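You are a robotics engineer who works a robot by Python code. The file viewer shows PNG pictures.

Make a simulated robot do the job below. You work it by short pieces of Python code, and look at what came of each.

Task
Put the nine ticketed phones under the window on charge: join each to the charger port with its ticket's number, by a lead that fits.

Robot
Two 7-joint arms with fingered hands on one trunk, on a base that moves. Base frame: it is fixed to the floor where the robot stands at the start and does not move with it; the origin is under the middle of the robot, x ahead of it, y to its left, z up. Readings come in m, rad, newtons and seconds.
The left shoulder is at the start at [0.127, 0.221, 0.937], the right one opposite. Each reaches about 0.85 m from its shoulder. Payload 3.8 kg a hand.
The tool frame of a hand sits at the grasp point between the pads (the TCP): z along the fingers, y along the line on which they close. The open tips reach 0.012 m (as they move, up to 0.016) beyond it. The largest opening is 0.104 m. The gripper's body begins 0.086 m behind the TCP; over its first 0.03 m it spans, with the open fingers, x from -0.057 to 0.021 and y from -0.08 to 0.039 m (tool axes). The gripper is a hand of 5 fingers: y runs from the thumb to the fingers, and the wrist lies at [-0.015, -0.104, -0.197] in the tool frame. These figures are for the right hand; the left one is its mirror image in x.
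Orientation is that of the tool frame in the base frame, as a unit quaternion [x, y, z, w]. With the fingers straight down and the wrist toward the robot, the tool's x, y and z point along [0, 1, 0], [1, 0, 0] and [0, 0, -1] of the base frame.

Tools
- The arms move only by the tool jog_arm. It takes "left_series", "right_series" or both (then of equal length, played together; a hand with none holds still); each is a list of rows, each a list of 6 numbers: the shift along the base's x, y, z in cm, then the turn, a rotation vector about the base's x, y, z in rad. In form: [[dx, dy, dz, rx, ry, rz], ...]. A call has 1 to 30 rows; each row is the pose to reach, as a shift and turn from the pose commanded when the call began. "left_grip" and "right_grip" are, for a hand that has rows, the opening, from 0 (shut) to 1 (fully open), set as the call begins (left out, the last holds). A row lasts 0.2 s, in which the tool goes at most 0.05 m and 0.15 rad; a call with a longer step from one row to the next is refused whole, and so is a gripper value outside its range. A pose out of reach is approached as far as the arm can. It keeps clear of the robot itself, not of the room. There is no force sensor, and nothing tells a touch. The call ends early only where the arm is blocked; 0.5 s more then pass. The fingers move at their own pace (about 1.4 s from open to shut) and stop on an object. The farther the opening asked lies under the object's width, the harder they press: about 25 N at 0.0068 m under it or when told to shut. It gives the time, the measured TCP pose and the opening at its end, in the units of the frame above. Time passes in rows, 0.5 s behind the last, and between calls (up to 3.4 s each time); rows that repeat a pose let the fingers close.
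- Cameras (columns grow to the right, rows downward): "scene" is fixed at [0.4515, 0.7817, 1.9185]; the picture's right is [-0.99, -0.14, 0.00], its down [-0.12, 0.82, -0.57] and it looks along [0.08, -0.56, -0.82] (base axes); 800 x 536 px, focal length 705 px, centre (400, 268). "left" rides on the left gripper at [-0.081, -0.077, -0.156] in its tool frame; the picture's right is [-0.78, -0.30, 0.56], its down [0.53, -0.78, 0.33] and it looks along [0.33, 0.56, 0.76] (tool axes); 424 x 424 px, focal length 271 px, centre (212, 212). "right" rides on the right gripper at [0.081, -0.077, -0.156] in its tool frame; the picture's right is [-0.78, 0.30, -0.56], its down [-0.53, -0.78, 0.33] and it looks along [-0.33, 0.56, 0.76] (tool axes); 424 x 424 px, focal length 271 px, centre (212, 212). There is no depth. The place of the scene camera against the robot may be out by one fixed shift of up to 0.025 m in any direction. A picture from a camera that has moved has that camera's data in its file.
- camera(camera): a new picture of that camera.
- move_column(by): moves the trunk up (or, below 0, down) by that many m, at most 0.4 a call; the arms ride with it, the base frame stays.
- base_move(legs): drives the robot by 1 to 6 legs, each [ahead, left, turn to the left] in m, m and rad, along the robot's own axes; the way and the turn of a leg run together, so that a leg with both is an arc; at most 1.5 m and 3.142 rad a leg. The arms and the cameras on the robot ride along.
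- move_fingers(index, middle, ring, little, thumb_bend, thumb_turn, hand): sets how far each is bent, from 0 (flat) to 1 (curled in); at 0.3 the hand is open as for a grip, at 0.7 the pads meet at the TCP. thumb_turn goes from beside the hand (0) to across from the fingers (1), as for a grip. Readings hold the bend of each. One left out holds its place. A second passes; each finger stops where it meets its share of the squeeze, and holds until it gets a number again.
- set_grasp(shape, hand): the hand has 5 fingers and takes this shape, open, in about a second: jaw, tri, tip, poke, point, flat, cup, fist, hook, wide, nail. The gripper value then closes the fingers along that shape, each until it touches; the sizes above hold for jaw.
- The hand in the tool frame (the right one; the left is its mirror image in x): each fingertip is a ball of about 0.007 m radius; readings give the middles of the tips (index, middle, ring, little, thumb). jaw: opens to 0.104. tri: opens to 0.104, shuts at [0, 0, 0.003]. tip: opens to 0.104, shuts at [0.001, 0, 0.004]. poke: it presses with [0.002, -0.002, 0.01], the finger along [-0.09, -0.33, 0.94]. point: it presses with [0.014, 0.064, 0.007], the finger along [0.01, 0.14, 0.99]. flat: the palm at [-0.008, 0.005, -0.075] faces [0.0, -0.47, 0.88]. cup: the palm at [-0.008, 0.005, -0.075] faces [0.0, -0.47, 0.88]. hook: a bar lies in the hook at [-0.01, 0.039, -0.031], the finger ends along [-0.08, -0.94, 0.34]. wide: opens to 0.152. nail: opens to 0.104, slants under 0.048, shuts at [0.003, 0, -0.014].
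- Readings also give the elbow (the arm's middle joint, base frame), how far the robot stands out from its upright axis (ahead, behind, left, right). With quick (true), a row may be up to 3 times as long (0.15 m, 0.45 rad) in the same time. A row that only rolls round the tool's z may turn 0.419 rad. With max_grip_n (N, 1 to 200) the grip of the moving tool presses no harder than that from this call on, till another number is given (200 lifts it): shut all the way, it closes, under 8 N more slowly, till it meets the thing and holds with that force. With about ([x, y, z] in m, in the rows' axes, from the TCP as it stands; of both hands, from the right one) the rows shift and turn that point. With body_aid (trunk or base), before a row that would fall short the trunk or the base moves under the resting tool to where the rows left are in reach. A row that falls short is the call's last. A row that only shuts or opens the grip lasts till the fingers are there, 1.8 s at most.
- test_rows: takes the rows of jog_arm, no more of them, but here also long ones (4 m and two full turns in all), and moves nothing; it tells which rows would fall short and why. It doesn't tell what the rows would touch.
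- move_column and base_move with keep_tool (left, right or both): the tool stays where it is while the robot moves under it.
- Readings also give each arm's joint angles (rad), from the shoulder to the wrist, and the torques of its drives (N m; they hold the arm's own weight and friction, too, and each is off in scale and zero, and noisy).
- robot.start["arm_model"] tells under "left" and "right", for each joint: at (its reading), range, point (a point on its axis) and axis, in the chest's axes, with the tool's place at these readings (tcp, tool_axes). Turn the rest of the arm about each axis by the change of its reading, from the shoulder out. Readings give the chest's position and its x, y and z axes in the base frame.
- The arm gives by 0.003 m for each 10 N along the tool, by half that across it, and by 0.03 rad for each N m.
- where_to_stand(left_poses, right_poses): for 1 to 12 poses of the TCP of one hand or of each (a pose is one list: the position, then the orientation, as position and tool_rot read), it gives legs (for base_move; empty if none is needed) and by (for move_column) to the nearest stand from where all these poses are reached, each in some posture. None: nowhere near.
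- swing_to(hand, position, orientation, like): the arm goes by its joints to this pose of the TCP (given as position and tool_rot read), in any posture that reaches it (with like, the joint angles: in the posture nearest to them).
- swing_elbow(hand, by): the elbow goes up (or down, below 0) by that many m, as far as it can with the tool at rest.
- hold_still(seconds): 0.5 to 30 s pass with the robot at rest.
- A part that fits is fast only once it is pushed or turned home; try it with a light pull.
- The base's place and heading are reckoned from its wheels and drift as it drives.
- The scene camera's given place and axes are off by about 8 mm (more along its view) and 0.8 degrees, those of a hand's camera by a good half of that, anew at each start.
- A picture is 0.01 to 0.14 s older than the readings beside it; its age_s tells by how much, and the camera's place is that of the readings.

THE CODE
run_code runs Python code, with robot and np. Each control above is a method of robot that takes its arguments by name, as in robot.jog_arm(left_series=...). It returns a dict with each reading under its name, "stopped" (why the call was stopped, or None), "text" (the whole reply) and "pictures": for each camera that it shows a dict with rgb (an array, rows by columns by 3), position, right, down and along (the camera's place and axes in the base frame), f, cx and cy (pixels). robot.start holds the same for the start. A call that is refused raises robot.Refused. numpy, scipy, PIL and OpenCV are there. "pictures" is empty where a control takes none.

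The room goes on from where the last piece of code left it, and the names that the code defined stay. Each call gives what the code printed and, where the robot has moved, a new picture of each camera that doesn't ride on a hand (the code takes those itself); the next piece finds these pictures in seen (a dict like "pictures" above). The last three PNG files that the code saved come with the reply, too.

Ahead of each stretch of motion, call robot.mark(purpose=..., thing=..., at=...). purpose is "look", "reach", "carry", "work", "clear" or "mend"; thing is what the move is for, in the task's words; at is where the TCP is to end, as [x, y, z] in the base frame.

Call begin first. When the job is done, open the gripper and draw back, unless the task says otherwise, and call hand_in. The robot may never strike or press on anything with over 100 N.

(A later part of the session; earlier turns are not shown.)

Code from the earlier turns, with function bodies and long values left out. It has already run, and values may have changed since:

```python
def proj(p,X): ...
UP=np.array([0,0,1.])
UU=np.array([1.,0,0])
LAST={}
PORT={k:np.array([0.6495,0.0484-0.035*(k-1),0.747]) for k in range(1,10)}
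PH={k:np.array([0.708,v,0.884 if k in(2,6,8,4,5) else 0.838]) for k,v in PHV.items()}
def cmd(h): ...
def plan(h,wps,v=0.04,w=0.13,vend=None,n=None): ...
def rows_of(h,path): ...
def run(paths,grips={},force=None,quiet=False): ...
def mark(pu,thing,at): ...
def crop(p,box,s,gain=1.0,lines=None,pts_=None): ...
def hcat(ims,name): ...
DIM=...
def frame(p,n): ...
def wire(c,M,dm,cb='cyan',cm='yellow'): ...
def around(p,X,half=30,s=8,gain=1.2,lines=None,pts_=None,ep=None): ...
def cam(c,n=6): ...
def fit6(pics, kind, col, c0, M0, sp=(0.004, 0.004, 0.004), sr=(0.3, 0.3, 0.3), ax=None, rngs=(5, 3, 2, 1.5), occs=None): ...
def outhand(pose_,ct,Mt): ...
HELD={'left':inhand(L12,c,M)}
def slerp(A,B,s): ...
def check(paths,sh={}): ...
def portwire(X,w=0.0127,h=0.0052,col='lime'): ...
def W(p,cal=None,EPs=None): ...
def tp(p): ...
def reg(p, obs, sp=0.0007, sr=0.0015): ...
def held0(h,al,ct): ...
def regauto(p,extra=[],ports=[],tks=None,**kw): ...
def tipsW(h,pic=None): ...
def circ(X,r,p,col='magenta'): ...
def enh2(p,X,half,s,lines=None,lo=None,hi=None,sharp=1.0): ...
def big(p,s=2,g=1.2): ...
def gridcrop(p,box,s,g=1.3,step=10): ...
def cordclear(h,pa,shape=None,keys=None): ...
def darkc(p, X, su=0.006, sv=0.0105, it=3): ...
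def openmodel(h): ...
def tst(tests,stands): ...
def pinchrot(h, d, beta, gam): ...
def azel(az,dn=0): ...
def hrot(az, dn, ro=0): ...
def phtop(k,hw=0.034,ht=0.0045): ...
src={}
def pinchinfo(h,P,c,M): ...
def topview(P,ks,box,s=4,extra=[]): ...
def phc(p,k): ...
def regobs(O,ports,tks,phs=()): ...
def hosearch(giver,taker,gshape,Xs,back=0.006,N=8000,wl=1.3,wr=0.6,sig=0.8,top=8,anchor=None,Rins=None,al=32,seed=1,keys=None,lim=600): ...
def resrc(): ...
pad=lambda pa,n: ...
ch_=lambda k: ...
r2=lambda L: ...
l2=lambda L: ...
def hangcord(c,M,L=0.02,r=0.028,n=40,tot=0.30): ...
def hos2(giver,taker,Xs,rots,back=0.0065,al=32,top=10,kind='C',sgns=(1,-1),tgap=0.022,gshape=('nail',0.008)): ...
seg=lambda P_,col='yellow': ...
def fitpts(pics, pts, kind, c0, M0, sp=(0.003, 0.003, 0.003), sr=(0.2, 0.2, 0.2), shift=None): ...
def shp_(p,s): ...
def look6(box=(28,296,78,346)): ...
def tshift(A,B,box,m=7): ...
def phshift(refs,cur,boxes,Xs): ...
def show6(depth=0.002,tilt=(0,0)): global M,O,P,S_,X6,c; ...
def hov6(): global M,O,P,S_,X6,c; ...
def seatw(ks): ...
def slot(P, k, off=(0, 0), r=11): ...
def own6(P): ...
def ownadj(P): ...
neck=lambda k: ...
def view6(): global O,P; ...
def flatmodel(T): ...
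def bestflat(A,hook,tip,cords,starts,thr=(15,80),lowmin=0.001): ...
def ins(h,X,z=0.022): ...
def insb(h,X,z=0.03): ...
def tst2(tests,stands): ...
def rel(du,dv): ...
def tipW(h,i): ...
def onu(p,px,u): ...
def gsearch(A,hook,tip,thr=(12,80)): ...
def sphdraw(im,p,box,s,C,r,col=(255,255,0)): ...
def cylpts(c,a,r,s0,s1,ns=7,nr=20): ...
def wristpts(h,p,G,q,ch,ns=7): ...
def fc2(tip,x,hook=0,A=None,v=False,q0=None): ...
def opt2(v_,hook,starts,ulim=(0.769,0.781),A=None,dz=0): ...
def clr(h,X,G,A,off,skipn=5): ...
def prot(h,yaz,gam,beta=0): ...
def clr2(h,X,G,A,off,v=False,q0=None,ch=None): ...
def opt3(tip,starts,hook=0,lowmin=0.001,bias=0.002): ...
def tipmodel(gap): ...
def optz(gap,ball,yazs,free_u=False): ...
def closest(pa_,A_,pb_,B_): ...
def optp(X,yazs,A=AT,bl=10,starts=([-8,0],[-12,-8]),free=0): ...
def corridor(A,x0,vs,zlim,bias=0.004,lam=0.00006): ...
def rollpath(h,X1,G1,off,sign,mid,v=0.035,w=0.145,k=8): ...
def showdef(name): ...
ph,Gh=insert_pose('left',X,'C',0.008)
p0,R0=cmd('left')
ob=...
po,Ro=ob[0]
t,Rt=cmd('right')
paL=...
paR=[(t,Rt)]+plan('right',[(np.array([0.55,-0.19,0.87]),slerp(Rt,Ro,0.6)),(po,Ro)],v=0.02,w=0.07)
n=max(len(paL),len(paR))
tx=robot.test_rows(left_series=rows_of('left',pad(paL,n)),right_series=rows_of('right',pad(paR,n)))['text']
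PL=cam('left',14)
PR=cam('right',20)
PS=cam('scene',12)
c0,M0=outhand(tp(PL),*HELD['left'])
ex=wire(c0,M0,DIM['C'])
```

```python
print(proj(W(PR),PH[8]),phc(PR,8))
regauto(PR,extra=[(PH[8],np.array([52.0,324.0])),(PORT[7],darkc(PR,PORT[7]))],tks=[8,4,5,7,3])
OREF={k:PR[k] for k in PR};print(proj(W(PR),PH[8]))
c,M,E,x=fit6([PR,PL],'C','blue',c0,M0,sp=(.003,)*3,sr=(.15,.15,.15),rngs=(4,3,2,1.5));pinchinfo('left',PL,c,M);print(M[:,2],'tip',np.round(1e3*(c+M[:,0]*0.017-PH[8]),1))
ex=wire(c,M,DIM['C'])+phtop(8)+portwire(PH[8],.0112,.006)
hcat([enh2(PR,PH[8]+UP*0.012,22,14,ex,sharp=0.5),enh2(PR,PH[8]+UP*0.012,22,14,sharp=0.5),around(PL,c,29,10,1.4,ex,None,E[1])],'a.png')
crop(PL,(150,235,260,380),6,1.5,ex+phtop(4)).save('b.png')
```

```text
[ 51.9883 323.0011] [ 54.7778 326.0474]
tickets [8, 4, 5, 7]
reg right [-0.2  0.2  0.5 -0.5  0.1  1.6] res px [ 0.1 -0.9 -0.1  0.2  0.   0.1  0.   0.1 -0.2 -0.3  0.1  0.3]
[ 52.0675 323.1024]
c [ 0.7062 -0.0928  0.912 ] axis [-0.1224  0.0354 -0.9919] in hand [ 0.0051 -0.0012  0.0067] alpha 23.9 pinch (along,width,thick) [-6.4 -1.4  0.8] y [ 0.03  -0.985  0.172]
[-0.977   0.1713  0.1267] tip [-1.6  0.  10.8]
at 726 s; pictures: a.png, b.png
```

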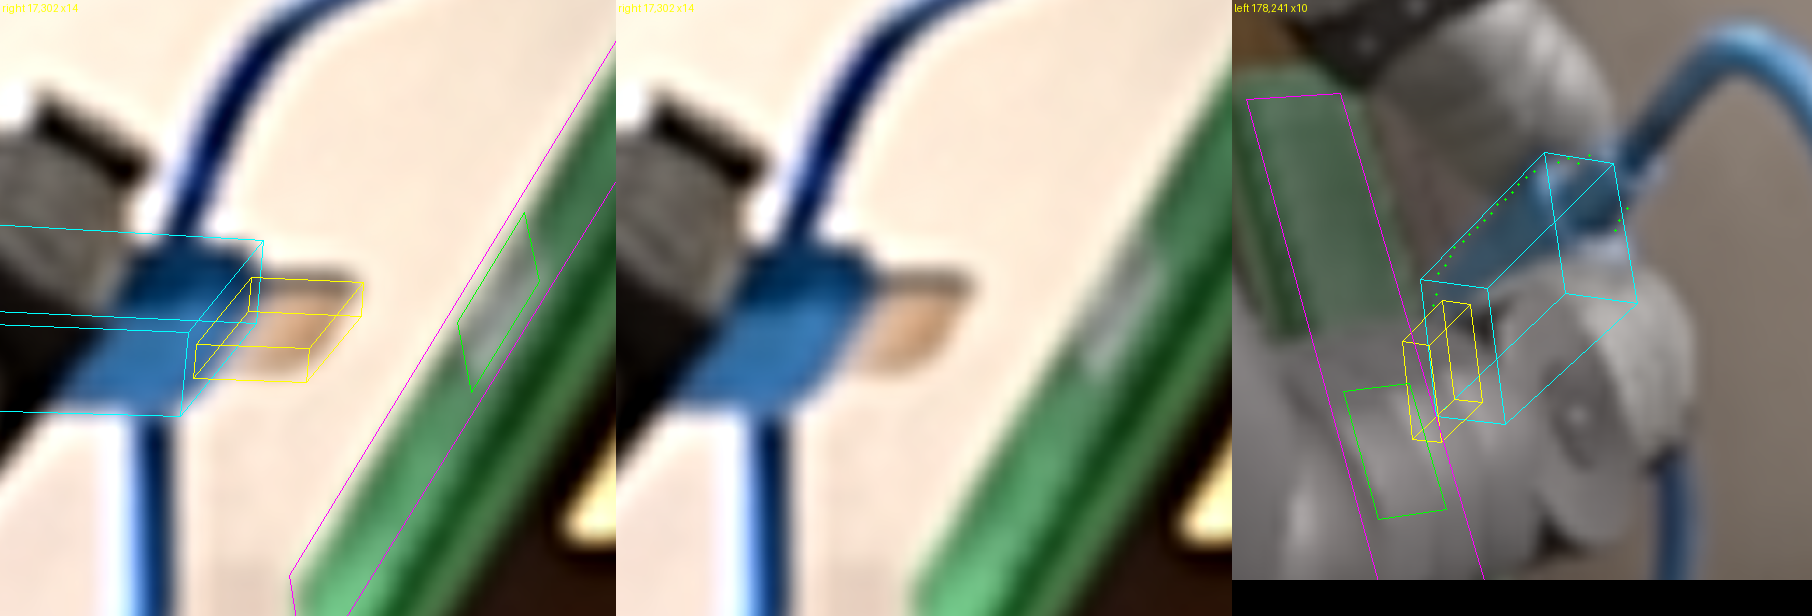

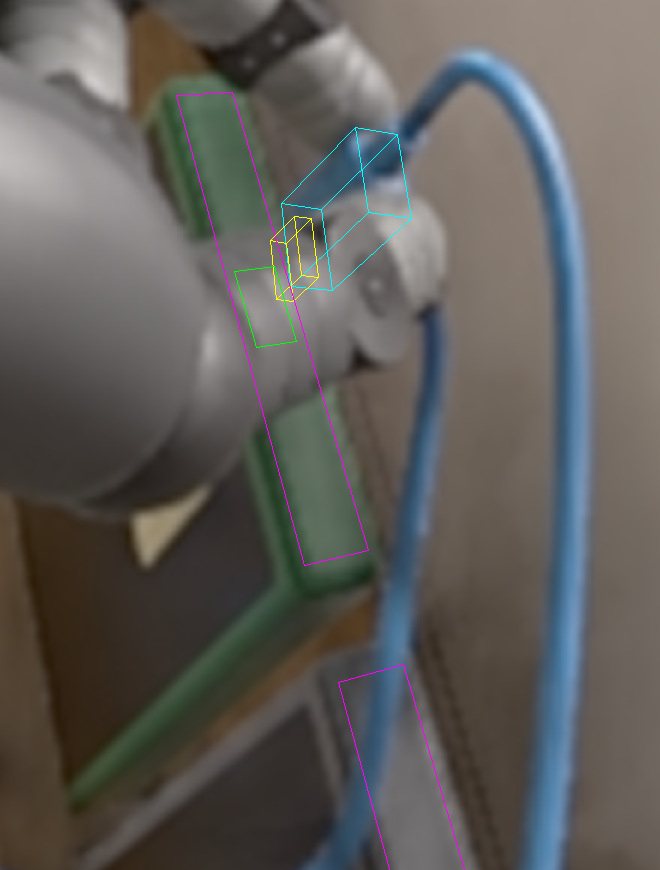

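```python
import inspect
resrc()
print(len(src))
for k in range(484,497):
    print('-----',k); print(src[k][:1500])
```

```text
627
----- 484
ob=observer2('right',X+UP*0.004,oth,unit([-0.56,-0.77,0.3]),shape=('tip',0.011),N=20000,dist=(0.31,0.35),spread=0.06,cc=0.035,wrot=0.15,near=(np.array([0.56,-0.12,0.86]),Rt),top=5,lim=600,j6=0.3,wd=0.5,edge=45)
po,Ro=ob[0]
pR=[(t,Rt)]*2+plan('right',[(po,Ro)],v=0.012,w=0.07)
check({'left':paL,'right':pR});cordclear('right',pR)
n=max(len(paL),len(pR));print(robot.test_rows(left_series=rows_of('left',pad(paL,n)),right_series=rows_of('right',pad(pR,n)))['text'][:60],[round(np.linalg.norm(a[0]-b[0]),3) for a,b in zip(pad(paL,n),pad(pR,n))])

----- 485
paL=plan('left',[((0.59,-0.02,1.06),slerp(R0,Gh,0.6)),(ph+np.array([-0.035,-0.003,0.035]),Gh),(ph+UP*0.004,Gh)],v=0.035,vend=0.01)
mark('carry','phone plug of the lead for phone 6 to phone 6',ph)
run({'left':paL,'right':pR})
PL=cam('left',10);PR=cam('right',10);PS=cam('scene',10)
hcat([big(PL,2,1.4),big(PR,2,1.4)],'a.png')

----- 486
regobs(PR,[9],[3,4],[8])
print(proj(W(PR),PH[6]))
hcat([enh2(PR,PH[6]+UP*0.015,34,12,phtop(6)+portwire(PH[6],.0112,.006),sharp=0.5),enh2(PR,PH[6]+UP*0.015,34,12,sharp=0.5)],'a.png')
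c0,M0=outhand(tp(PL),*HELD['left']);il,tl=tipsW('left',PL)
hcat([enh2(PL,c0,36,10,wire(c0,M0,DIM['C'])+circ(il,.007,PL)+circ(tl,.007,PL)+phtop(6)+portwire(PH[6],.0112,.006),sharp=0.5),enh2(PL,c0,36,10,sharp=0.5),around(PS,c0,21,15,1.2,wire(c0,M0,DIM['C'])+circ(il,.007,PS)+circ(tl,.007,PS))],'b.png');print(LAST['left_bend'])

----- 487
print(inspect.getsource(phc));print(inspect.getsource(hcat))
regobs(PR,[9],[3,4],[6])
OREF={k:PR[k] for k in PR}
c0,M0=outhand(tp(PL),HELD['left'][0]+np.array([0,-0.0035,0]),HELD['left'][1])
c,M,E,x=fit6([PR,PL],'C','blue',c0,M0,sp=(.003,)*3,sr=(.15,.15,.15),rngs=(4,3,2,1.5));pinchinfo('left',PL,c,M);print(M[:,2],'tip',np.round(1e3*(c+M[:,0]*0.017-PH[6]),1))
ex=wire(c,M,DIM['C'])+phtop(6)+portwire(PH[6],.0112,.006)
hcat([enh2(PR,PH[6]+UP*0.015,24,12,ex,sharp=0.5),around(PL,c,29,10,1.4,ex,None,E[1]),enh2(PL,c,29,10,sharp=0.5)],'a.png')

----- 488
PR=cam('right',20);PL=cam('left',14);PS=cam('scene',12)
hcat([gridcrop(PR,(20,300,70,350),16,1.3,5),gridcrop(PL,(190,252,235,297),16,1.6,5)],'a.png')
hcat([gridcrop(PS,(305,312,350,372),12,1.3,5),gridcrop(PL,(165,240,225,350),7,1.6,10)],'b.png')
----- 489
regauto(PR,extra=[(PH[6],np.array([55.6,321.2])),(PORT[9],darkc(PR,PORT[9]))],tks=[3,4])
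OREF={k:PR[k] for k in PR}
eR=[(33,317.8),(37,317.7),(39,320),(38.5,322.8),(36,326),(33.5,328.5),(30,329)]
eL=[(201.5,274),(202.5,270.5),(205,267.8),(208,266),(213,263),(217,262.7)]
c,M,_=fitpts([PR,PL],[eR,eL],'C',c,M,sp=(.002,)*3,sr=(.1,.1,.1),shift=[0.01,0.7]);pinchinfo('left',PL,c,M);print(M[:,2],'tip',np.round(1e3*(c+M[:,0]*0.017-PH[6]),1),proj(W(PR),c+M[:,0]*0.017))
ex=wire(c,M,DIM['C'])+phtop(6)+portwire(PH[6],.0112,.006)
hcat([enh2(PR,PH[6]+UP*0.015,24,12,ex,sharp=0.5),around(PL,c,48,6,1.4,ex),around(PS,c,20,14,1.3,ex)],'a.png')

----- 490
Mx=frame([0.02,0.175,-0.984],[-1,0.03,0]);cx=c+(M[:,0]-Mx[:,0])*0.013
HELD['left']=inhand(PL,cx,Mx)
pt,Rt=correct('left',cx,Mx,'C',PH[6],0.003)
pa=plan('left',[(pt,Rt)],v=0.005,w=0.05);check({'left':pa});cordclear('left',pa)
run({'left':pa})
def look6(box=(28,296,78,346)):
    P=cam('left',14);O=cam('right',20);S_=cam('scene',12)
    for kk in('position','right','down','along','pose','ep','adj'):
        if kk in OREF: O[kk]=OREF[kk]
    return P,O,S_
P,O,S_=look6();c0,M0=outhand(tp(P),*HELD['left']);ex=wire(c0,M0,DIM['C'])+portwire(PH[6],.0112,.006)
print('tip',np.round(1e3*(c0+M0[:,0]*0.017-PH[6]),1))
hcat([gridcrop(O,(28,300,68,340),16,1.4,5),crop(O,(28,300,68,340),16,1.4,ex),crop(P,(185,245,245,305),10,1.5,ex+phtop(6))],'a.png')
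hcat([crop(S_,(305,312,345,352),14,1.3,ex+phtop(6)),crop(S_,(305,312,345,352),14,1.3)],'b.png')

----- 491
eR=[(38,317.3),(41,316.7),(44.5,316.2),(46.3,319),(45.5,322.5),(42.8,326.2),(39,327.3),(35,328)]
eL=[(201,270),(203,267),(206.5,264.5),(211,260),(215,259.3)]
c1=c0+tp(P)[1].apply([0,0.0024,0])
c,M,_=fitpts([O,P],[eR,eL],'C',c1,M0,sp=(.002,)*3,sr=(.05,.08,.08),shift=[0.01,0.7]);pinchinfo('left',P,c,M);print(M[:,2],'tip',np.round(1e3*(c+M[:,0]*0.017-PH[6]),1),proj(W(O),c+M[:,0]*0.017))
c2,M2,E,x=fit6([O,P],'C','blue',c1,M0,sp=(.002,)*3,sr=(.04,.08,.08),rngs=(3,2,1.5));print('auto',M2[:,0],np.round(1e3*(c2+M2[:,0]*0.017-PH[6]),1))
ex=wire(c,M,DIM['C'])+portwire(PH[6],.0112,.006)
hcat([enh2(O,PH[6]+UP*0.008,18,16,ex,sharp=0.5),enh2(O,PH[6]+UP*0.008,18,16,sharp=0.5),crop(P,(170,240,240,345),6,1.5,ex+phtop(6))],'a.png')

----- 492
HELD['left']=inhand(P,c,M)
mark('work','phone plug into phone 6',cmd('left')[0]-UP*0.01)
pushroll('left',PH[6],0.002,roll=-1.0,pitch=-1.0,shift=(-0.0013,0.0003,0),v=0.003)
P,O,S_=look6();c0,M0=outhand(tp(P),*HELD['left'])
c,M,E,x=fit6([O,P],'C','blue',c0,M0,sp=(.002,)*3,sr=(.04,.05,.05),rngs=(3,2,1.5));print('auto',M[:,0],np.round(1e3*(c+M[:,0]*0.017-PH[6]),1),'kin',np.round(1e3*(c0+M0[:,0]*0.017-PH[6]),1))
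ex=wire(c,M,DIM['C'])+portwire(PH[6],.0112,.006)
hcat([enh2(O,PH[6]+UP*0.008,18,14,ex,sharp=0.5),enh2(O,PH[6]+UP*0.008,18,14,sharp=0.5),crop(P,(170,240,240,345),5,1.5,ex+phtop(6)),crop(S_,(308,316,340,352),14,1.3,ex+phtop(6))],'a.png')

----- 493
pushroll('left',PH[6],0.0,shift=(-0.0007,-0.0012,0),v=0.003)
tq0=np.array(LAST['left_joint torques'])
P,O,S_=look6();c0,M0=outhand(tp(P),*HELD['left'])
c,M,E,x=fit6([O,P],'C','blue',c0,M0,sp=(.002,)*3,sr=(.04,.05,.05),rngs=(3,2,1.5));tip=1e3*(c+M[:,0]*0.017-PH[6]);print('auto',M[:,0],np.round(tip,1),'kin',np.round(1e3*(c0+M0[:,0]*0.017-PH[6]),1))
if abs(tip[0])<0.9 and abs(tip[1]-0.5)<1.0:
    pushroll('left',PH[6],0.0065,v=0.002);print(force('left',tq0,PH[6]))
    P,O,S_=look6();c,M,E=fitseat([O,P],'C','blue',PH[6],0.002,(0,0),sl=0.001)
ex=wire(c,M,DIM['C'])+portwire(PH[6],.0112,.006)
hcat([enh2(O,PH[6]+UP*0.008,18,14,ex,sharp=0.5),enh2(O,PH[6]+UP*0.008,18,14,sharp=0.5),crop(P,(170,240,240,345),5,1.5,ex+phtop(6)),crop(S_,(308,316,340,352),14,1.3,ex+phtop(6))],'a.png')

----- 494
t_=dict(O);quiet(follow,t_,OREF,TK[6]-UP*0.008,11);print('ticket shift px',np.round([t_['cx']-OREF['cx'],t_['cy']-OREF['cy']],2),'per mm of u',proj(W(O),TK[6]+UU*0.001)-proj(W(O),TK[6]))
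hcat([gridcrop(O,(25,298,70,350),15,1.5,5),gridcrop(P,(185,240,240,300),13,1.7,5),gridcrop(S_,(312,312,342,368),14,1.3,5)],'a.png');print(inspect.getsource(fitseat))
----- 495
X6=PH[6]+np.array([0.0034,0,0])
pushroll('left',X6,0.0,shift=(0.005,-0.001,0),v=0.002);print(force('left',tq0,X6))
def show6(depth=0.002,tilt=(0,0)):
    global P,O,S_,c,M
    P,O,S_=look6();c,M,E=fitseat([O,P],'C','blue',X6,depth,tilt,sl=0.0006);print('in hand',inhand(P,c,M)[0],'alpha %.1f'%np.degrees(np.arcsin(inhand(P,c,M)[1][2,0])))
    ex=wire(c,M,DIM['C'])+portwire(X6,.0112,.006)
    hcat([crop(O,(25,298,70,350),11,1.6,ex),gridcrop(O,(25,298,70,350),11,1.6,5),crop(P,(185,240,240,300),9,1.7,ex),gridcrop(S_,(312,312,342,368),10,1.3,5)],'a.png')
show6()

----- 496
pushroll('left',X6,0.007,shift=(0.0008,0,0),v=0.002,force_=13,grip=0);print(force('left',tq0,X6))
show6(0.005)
at 726 s; pictures: none, as the robot has not moved
```

```python
for k in list(range(620,626)):
    print('-----',k); print(src[k][:1500])
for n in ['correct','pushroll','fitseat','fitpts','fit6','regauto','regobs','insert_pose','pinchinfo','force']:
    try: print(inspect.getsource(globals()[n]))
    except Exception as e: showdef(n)
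```

```text
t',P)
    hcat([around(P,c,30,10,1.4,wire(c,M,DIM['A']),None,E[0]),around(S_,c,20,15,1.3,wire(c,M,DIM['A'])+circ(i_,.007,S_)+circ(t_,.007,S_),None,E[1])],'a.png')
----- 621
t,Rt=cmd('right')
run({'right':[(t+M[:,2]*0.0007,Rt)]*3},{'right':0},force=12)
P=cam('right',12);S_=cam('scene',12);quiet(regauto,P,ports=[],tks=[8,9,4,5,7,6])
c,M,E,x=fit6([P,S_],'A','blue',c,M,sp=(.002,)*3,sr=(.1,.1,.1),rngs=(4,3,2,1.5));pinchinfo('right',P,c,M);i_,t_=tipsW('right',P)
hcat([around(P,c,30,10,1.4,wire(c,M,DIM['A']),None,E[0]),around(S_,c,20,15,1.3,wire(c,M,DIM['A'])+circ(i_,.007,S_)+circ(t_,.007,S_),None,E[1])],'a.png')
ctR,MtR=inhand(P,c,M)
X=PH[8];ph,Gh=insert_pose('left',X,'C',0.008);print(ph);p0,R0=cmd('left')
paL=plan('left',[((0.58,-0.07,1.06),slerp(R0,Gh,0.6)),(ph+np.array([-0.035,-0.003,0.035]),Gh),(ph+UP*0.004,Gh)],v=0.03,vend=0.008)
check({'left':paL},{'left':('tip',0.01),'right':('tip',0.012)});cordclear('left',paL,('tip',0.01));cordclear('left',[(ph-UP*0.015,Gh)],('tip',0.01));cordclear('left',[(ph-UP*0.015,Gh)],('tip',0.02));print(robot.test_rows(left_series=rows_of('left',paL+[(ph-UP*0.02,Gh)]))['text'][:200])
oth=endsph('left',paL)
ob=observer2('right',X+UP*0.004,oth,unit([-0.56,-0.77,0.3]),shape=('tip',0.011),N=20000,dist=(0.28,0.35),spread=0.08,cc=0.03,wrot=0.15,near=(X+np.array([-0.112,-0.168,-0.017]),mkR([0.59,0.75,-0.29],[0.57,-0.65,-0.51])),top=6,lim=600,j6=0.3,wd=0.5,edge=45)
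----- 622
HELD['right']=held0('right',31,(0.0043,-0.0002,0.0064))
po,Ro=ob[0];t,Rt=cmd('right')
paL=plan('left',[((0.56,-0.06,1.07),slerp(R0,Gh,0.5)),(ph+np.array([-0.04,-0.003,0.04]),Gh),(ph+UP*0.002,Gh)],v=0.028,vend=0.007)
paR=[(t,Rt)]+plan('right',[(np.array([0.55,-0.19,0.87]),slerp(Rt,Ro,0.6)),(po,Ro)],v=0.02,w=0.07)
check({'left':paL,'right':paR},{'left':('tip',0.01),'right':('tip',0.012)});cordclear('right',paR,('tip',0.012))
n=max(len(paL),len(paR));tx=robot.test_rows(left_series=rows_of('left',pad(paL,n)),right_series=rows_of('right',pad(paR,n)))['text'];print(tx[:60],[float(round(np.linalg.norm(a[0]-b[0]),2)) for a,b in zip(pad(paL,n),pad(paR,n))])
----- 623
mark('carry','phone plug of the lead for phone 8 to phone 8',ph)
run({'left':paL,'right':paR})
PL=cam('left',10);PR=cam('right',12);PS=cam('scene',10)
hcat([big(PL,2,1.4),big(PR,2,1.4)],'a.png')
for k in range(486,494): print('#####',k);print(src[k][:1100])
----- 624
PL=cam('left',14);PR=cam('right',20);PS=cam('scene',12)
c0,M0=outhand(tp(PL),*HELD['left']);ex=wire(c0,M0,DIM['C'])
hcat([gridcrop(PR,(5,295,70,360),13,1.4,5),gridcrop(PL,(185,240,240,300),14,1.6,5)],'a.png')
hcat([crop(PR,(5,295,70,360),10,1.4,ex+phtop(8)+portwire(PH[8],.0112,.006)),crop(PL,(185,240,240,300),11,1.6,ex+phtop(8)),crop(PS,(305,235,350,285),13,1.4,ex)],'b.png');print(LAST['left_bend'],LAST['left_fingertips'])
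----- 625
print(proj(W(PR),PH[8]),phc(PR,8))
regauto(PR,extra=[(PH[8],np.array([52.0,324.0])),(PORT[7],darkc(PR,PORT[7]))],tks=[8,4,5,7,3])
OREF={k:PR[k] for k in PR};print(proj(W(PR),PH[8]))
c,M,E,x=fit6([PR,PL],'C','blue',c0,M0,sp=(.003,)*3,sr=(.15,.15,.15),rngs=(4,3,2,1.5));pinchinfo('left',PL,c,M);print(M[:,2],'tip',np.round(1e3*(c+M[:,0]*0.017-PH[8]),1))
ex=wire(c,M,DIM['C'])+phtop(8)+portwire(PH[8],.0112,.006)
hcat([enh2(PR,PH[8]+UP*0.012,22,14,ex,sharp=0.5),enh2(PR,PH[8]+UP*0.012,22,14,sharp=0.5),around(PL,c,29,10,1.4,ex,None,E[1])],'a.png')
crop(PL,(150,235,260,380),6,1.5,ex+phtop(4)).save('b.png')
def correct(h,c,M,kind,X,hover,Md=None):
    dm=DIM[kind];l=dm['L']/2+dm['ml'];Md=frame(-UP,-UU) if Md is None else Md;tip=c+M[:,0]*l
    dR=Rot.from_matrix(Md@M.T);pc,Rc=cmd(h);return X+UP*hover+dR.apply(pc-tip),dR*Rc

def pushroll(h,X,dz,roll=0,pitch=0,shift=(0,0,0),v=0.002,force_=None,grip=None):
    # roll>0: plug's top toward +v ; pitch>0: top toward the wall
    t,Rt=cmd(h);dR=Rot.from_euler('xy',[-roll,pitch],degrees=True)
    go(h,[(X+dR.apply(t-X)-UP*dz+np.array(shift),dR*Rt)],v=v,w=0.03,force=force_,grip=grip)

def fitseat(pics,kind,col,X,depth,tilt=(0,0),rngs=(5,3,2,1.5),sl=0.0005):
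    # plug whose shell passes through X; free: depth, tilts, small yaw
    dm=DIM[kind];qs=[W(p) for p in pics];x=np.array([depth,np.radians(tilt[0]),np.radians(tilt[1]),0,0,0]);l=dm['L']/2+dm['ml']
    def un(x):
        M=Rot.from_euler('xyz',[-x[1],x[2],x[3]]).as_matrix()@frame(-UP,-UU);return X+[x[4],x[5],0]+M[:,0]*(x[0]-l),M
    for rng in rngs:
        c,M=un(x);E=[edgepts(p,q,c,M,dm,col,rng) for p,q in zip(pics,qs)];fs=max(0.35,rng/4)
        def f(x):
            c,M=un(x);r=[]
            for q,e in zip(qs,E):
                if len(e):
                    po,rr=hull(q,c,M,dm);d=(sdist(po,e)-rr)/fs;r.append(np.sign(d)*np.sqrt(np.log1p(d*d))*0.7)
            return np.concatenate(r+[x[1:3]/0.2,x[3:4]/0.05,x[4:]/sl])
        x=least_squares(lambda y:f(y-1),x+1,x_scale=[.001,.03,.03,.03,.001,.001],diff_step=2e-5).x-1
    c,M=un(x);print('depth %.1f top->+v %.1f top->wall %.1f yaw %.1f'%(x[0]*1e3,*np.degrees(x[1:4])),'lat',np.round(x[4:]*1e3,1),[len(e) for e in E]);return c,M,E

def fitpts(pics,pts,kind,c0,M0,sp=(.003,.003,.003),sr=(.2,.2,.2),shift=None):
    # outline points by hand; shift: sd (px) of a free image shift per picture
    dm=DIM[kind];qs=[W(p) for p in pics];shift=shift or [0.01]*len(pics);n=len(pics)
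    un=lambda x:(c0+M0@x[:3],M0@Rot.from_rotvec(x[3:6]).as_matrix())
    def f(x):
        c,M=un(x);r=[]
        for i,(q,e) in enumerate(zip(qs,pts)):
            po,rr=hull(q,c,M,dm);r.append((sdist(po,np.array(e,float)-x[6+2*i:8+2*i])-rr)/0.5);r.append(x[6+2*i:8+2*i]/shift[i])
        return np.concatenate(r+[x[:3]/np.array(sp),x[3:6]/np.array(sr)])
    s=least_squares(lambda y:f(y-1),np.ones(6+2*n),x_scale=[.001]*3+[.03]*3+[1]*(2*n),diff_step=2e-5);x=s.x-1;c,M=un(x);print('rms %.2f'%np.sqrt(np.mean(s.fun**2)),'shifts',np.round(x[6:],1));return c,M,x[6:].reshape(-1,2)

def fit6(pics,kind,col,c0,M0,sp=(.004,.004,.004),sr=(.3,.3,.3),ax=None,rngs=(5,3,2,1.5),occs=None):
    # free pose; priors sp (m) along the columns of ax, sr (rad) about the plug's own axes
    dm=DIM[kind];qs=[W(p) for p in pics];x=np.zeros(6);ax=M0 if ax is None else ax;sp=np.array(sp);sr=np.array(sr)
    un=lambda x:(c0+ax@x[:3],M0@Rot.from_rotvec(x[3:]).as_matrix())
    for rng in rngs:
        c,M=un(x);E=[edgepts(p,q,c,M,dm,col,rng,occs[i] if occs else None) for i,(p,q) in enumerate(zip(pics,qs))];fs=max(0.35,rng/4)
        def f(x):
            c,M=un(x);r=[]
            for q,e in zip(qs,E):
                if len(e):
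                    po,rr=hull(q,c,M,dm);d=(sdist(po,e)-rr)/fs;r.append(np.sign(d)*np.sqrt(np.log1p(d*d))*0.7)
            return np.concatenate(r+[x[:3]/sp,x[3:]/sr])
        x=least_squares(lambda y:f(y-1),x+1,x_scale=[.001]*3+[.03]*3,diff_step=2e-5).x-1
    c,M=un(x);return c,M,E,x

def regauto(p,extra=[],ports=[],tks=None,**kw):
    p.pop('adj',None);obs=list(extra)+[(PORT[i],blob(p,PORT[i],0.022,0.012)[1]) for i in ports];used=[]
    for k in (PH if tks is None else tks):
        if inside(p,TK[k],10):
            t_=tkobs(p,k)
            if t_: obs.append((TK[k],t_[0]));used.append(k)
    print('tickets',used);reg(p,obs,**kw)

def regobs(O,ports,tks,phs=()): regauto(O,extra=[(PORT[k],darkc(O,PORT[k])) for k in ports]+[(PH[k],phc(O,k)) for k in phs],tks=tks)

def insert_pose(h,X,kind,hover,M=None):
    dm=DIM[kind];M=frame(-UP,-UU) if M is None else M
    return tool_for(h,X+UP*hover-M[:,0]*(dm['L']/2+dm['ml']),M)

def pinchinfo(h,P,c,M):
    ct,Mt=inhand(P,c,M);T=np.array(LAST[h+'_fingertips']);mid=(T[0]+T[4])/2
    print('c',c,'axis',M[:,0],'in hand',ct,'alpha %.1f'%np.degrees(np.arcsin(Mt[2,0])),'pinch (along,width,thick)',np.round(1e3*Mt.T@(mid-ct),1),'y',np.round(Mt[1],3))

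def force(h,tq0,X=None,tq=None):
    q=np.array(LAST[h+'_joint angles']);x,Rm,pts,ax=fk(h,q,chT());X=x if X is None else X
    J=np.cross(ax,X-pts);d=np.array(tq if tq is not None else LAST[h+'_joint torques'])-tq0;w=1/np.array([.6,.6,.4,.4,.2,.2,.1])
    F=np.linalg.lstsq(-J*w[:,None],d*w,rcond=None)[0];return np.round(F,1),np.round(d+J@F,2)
at 726 s; pictures: none, as the robot has not moved
```

```python
P,O,S_=look6()
c0,M0=outhand(tp(P),*HELD['left'])
ex=wire(c,M,DIM['C'])+phtop(8)+portwire(PH[8],.0112,.006)
hcat([big(P,2,1.4),big(O,2,1.4)],'a.png')
hcat([gridcrop(O,(15,290,70,345),14,1.4,5),gridcrop(P,(185,240,240,295),14,1.6,5)],'b.png')
hcat([crop(O,(15,290,70,345),11,1.4,ex),crop(P,(170,240,250,360),5,1.6,ex),crop(S_,(300,232,350,287),11,1.4,ex)],'c.png')
print(DIM['C'],tp(P)[0],tp(P)[1].as_matrix())
```

```text
{'L': 0.02, 'W': 0.0115, 'H': 0.006, 'ml': 0.007, 'mw': 0.0083, 'mh': 0.0025} [ 0.703  -0.0917  0.9199] [[-0.5143  0.0001  0.8576]
 [ 0.0045  1.      0.0026]
 [-0.8576  0.0052 -0.5143]]
at 726 s; pictures: a.png, b.png, c.png
```

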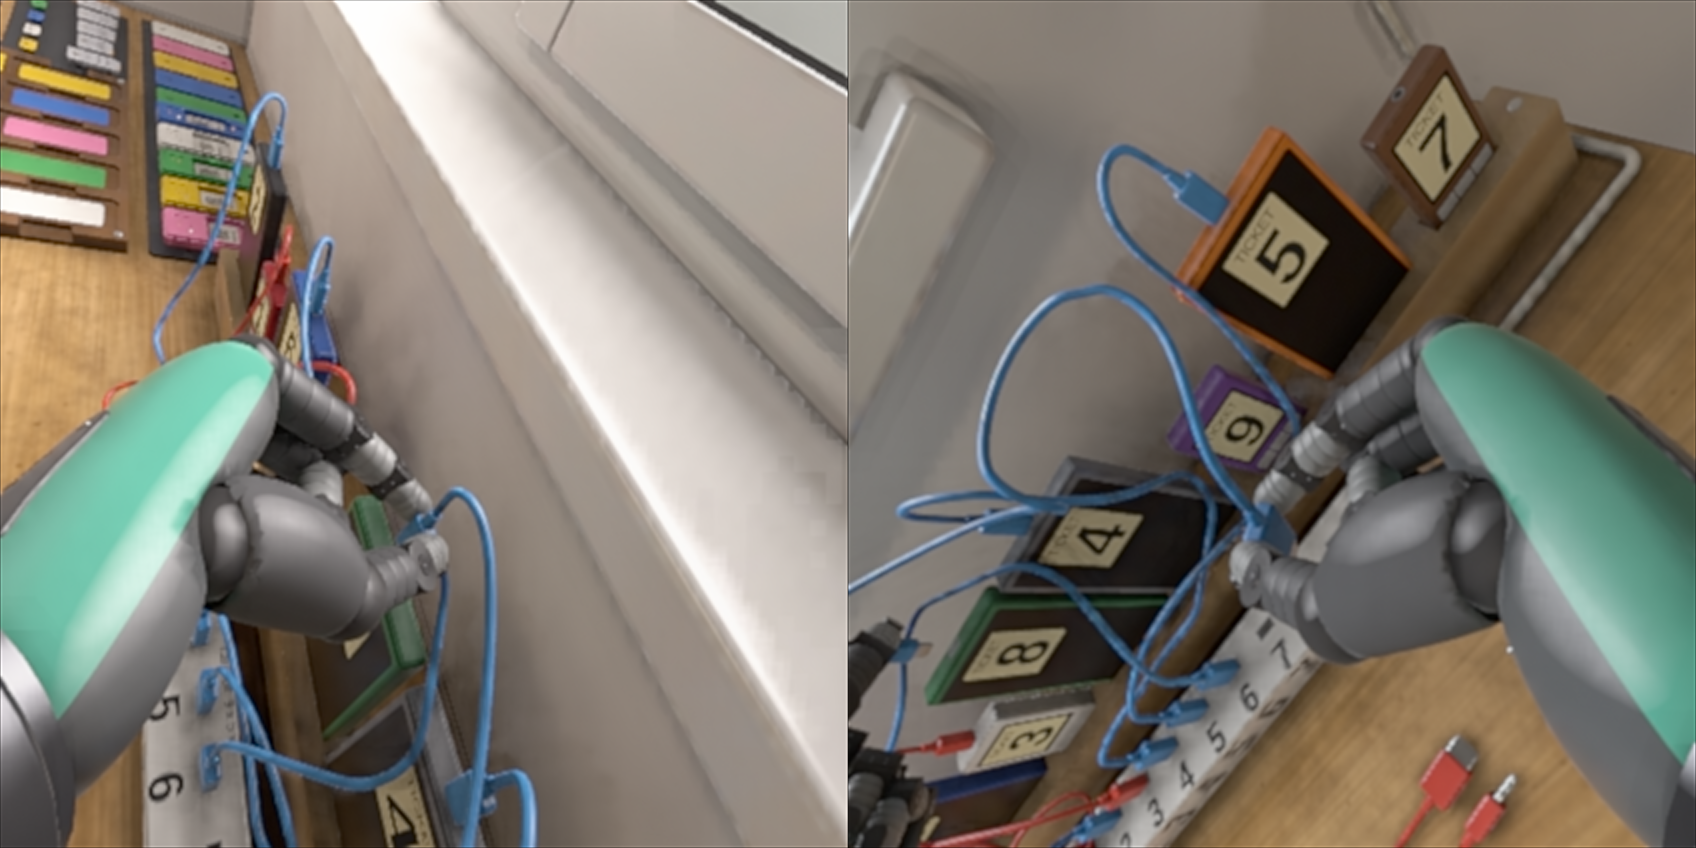

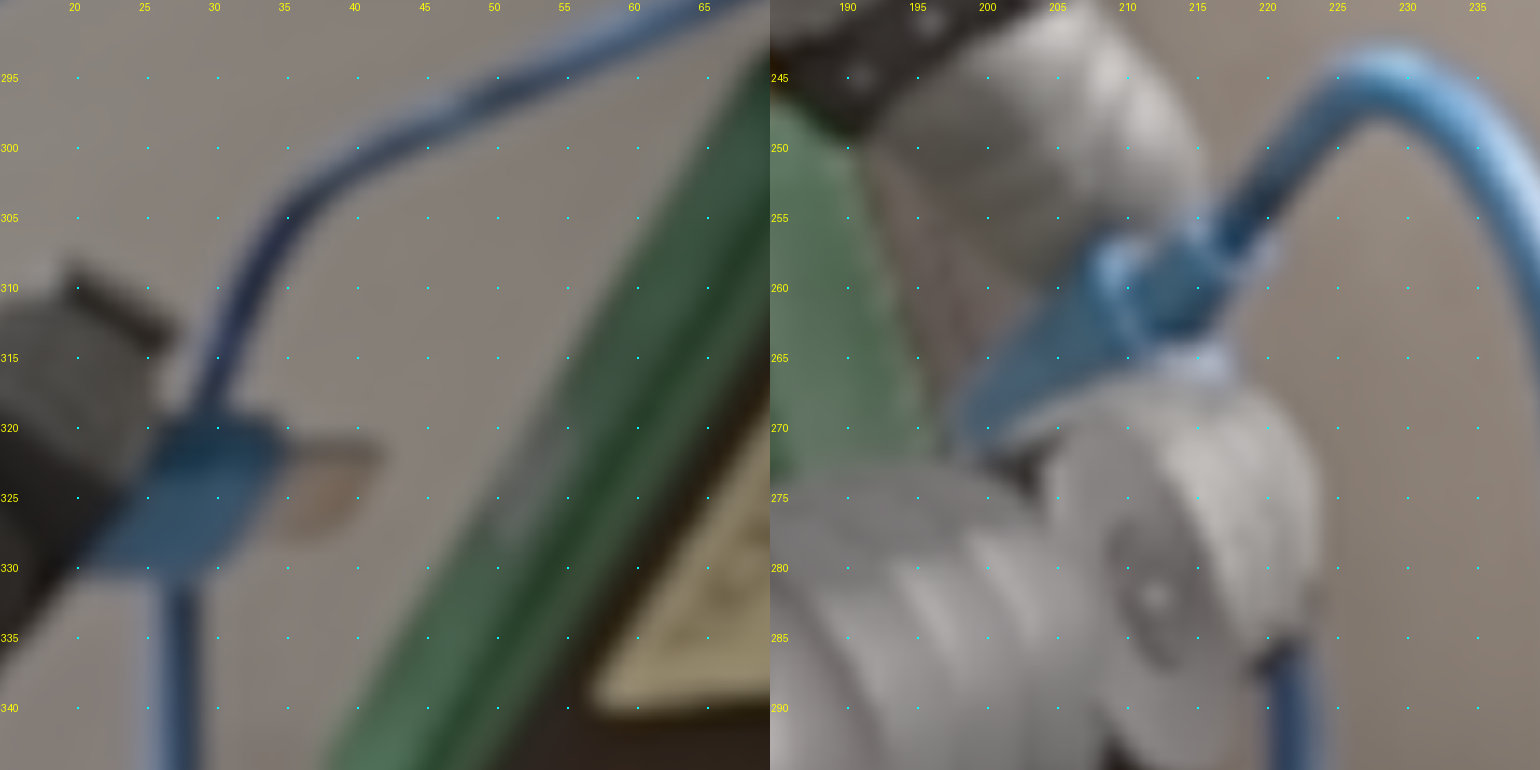

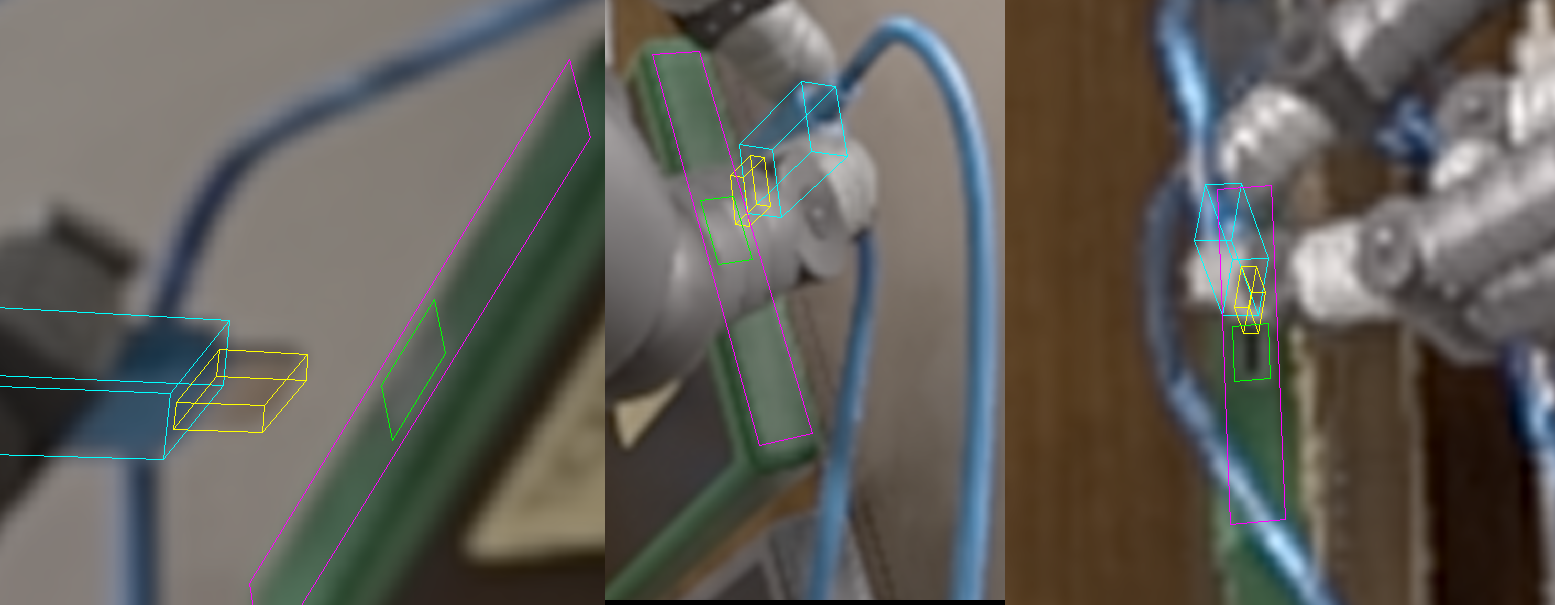

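```python
hcat([gridcrop(P,(165,235,230,345),9,1.6,5),crop(P,(165,235,230,345),9,1.6,phtop(8)),gridcrop(S_,(305,235,340,290),18,1.4,5)],'a.png')
Mh=frame(-UP,-UU)
hcat([crop(P,(60,290,280,424),6,1.5,seatw([4,5,6])+phtop(4)+phtop(8)+wire(PH[4]+UP*0.010,Mh,DIM['C']))],'b.png')
print(proj(W(S_),PH[8]))
```

```text
[321.9028 263.5099]
at 726 s; pictures: a.png, b.png
```

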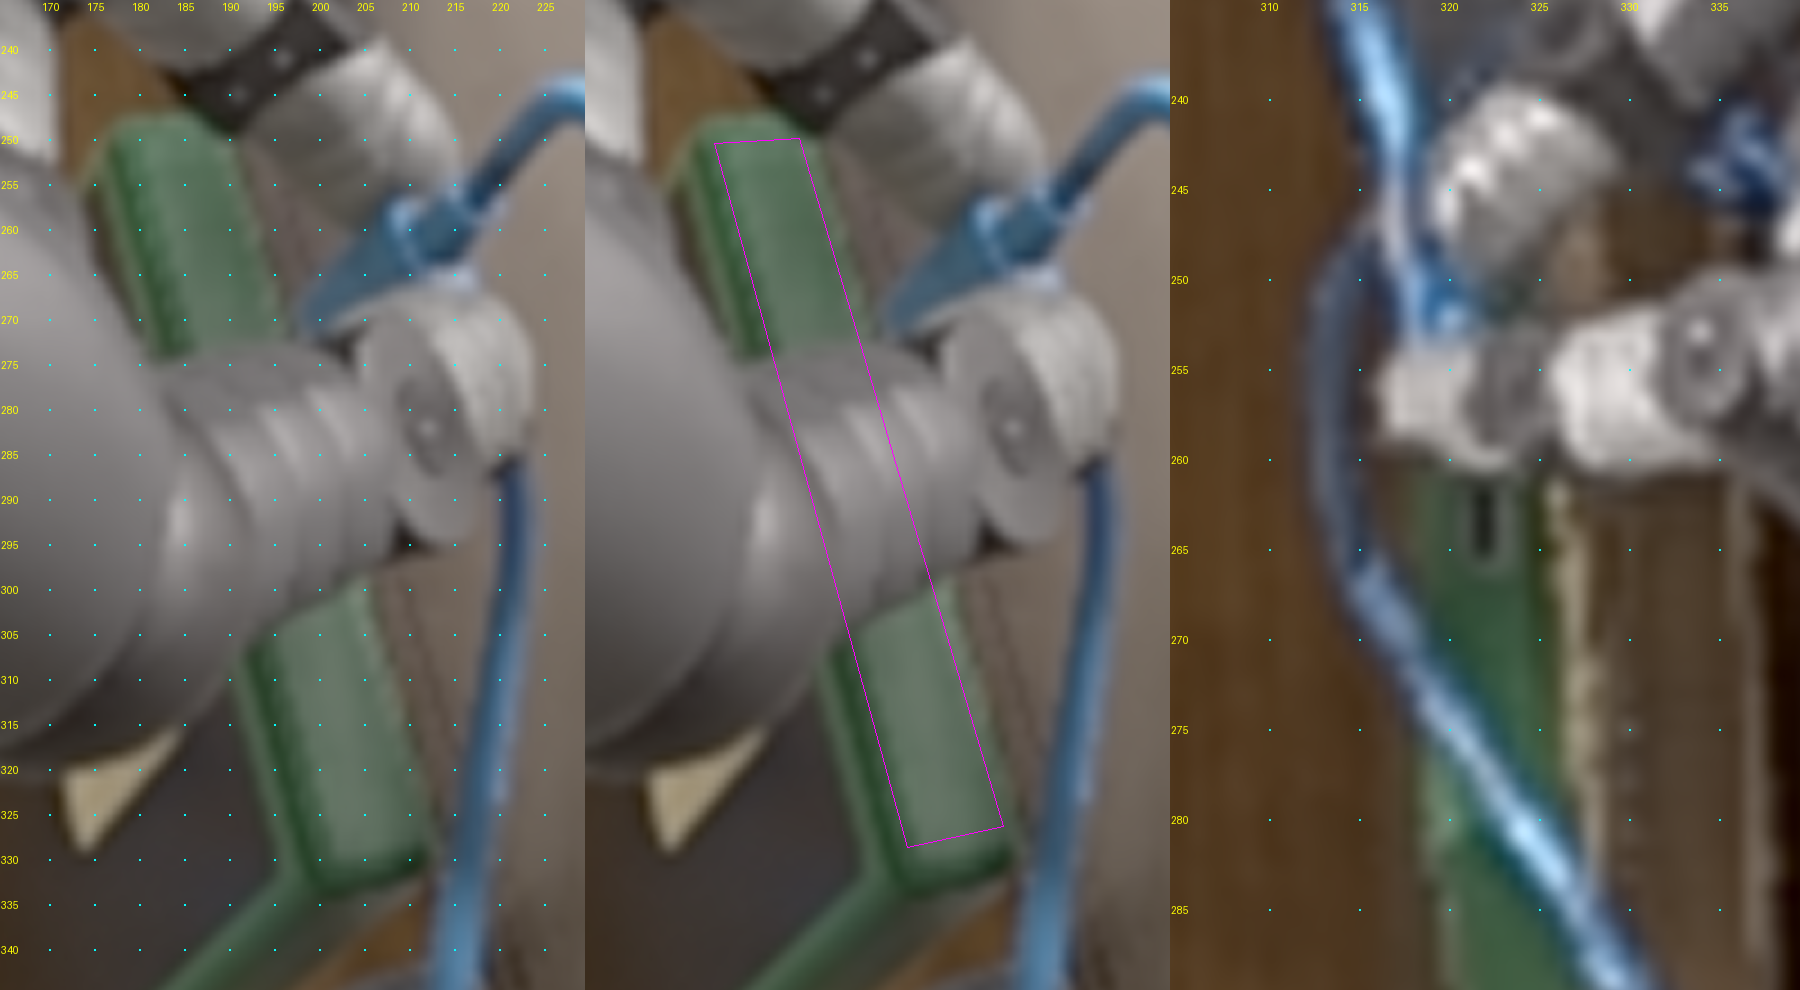

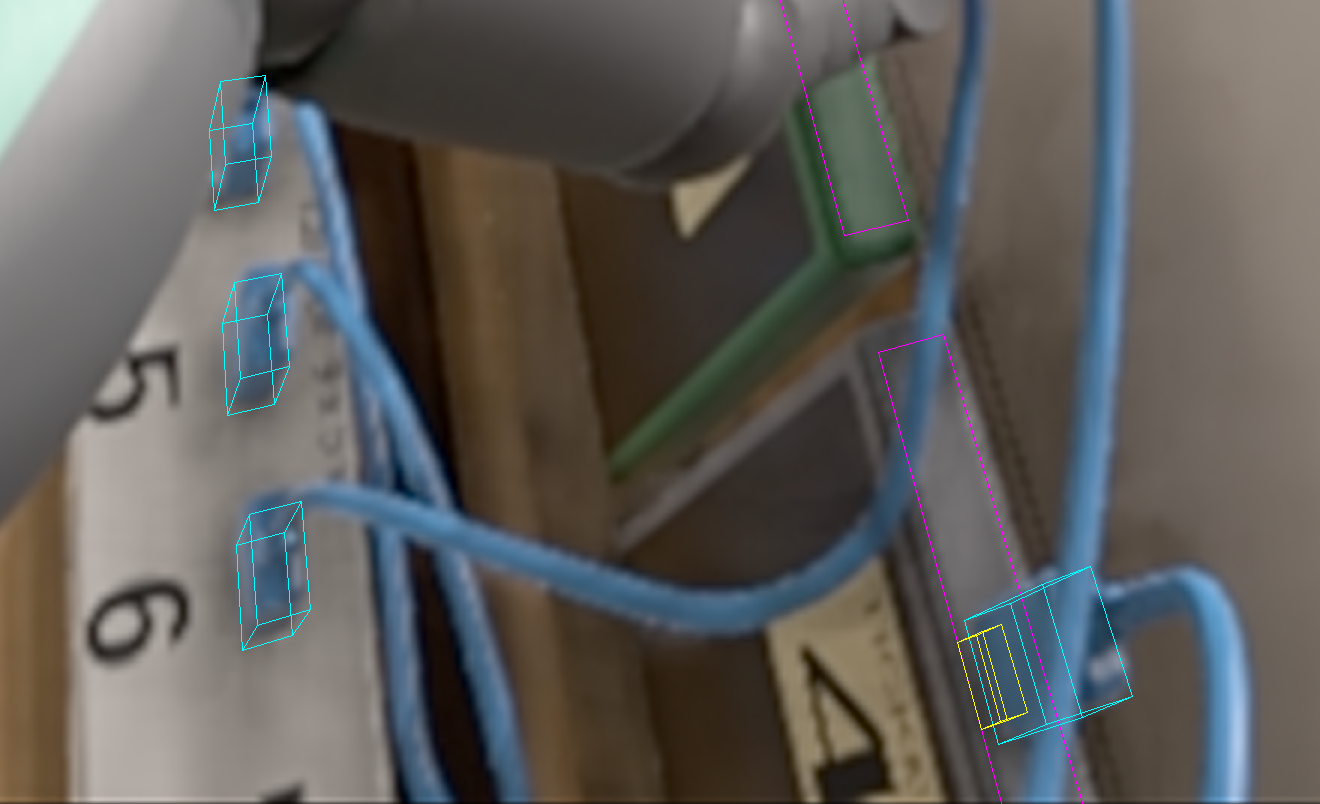

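```python
P.pop('adj',None)
q=W(P);obs=[(PH[8],proj(q,PH[8])+np.array([0.6,0.7]))]+[(PORT[k]+UP*0.02,proj(q,PORT[k]+UP*0.02)+np.array([-0.3,-0.3])) for k in (5,6)]
reg(P,obs);ADJL=P['adj']
eR=[(28,319.2),(31,318.9),(34,319.6),(27,330.9),(22,330.6),(30.5,330.2),(37,321),(41,321.2),(42.2,322.5),(40.6,325.5),(38.6,327.6),(35,328.3)]
eL=[(198,270.3),(199,267.5),(203,262),(207,256.8),(209.5,255.8),(216.8,264.7)]
c,M,_=fitpts([O,P],[eR,eL],'C',c,M,sp=(.002,)*3,sr=(.15,.15,.15),shift=[0.01,0.3]);pinchinfo('left',P,c,M);print(M[:,2],'tip',np.round(1e3*(c+M[:,0]*0.017-PH[8]),1))
c2,M2,E,x=fit6([O,P],'C','blue',c,M,sp=(.002,)*3,sr=(.15,.15,.15),rngs=(3,2,1.5));print('auto',M2[:,0],M2[:,2],np.round(1e3*(c2+M2[:,0]*0.017-PH[8]),1))
ax=[(c-M[:,0]*0.01,c-M[:,0]*0.022,'red')]
ex=wire(c,M,DIM['C'])+ax
il,tl=tipsW('left',P)
hcat([crop(O,(12,305,52,345),15,1.5,ex),crop(P,(190,245,230,285),15,1.6,ex),crop(S_,(308,236,338,266),20,1.4,ex+circ(il,.007,S_)+circ(tl,.007,S_))],'a.png')
hcat([enh2(O,c+M[:,0]*0.011,16,20,sharp=0.7),enh2(P,c,18,18,sharp=0.7)],'b.png')
```

```text
reg left [-0.2 -0.1  0.1 -0.3 -0.  -2.1] res px [-0.5 -0.6  0.2  0.2  0.1  0.2]
rms 1.66 shifts [ 0.   0.   0.8 -0. ]
c [ 0.71   -0.0874  0.9045] axis [-0.0717  0.1523 -0.9857] in hand [0.0096 0.0041 0.0139] alpha 26.4 pinch (along,width,thick) [-14.2   3.2   3.8] y [ 0.149 -0.941  0.305]
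[-0.9459  0.3032  0.1156] tip [3.1 7.4 3.3]
auto [-0.0889  0.0739 -0.9933] [-0.9316  0.3468  0.1092] [2.1 4.4 4.6]
at 726 s; pictures: a.png, b.png
```

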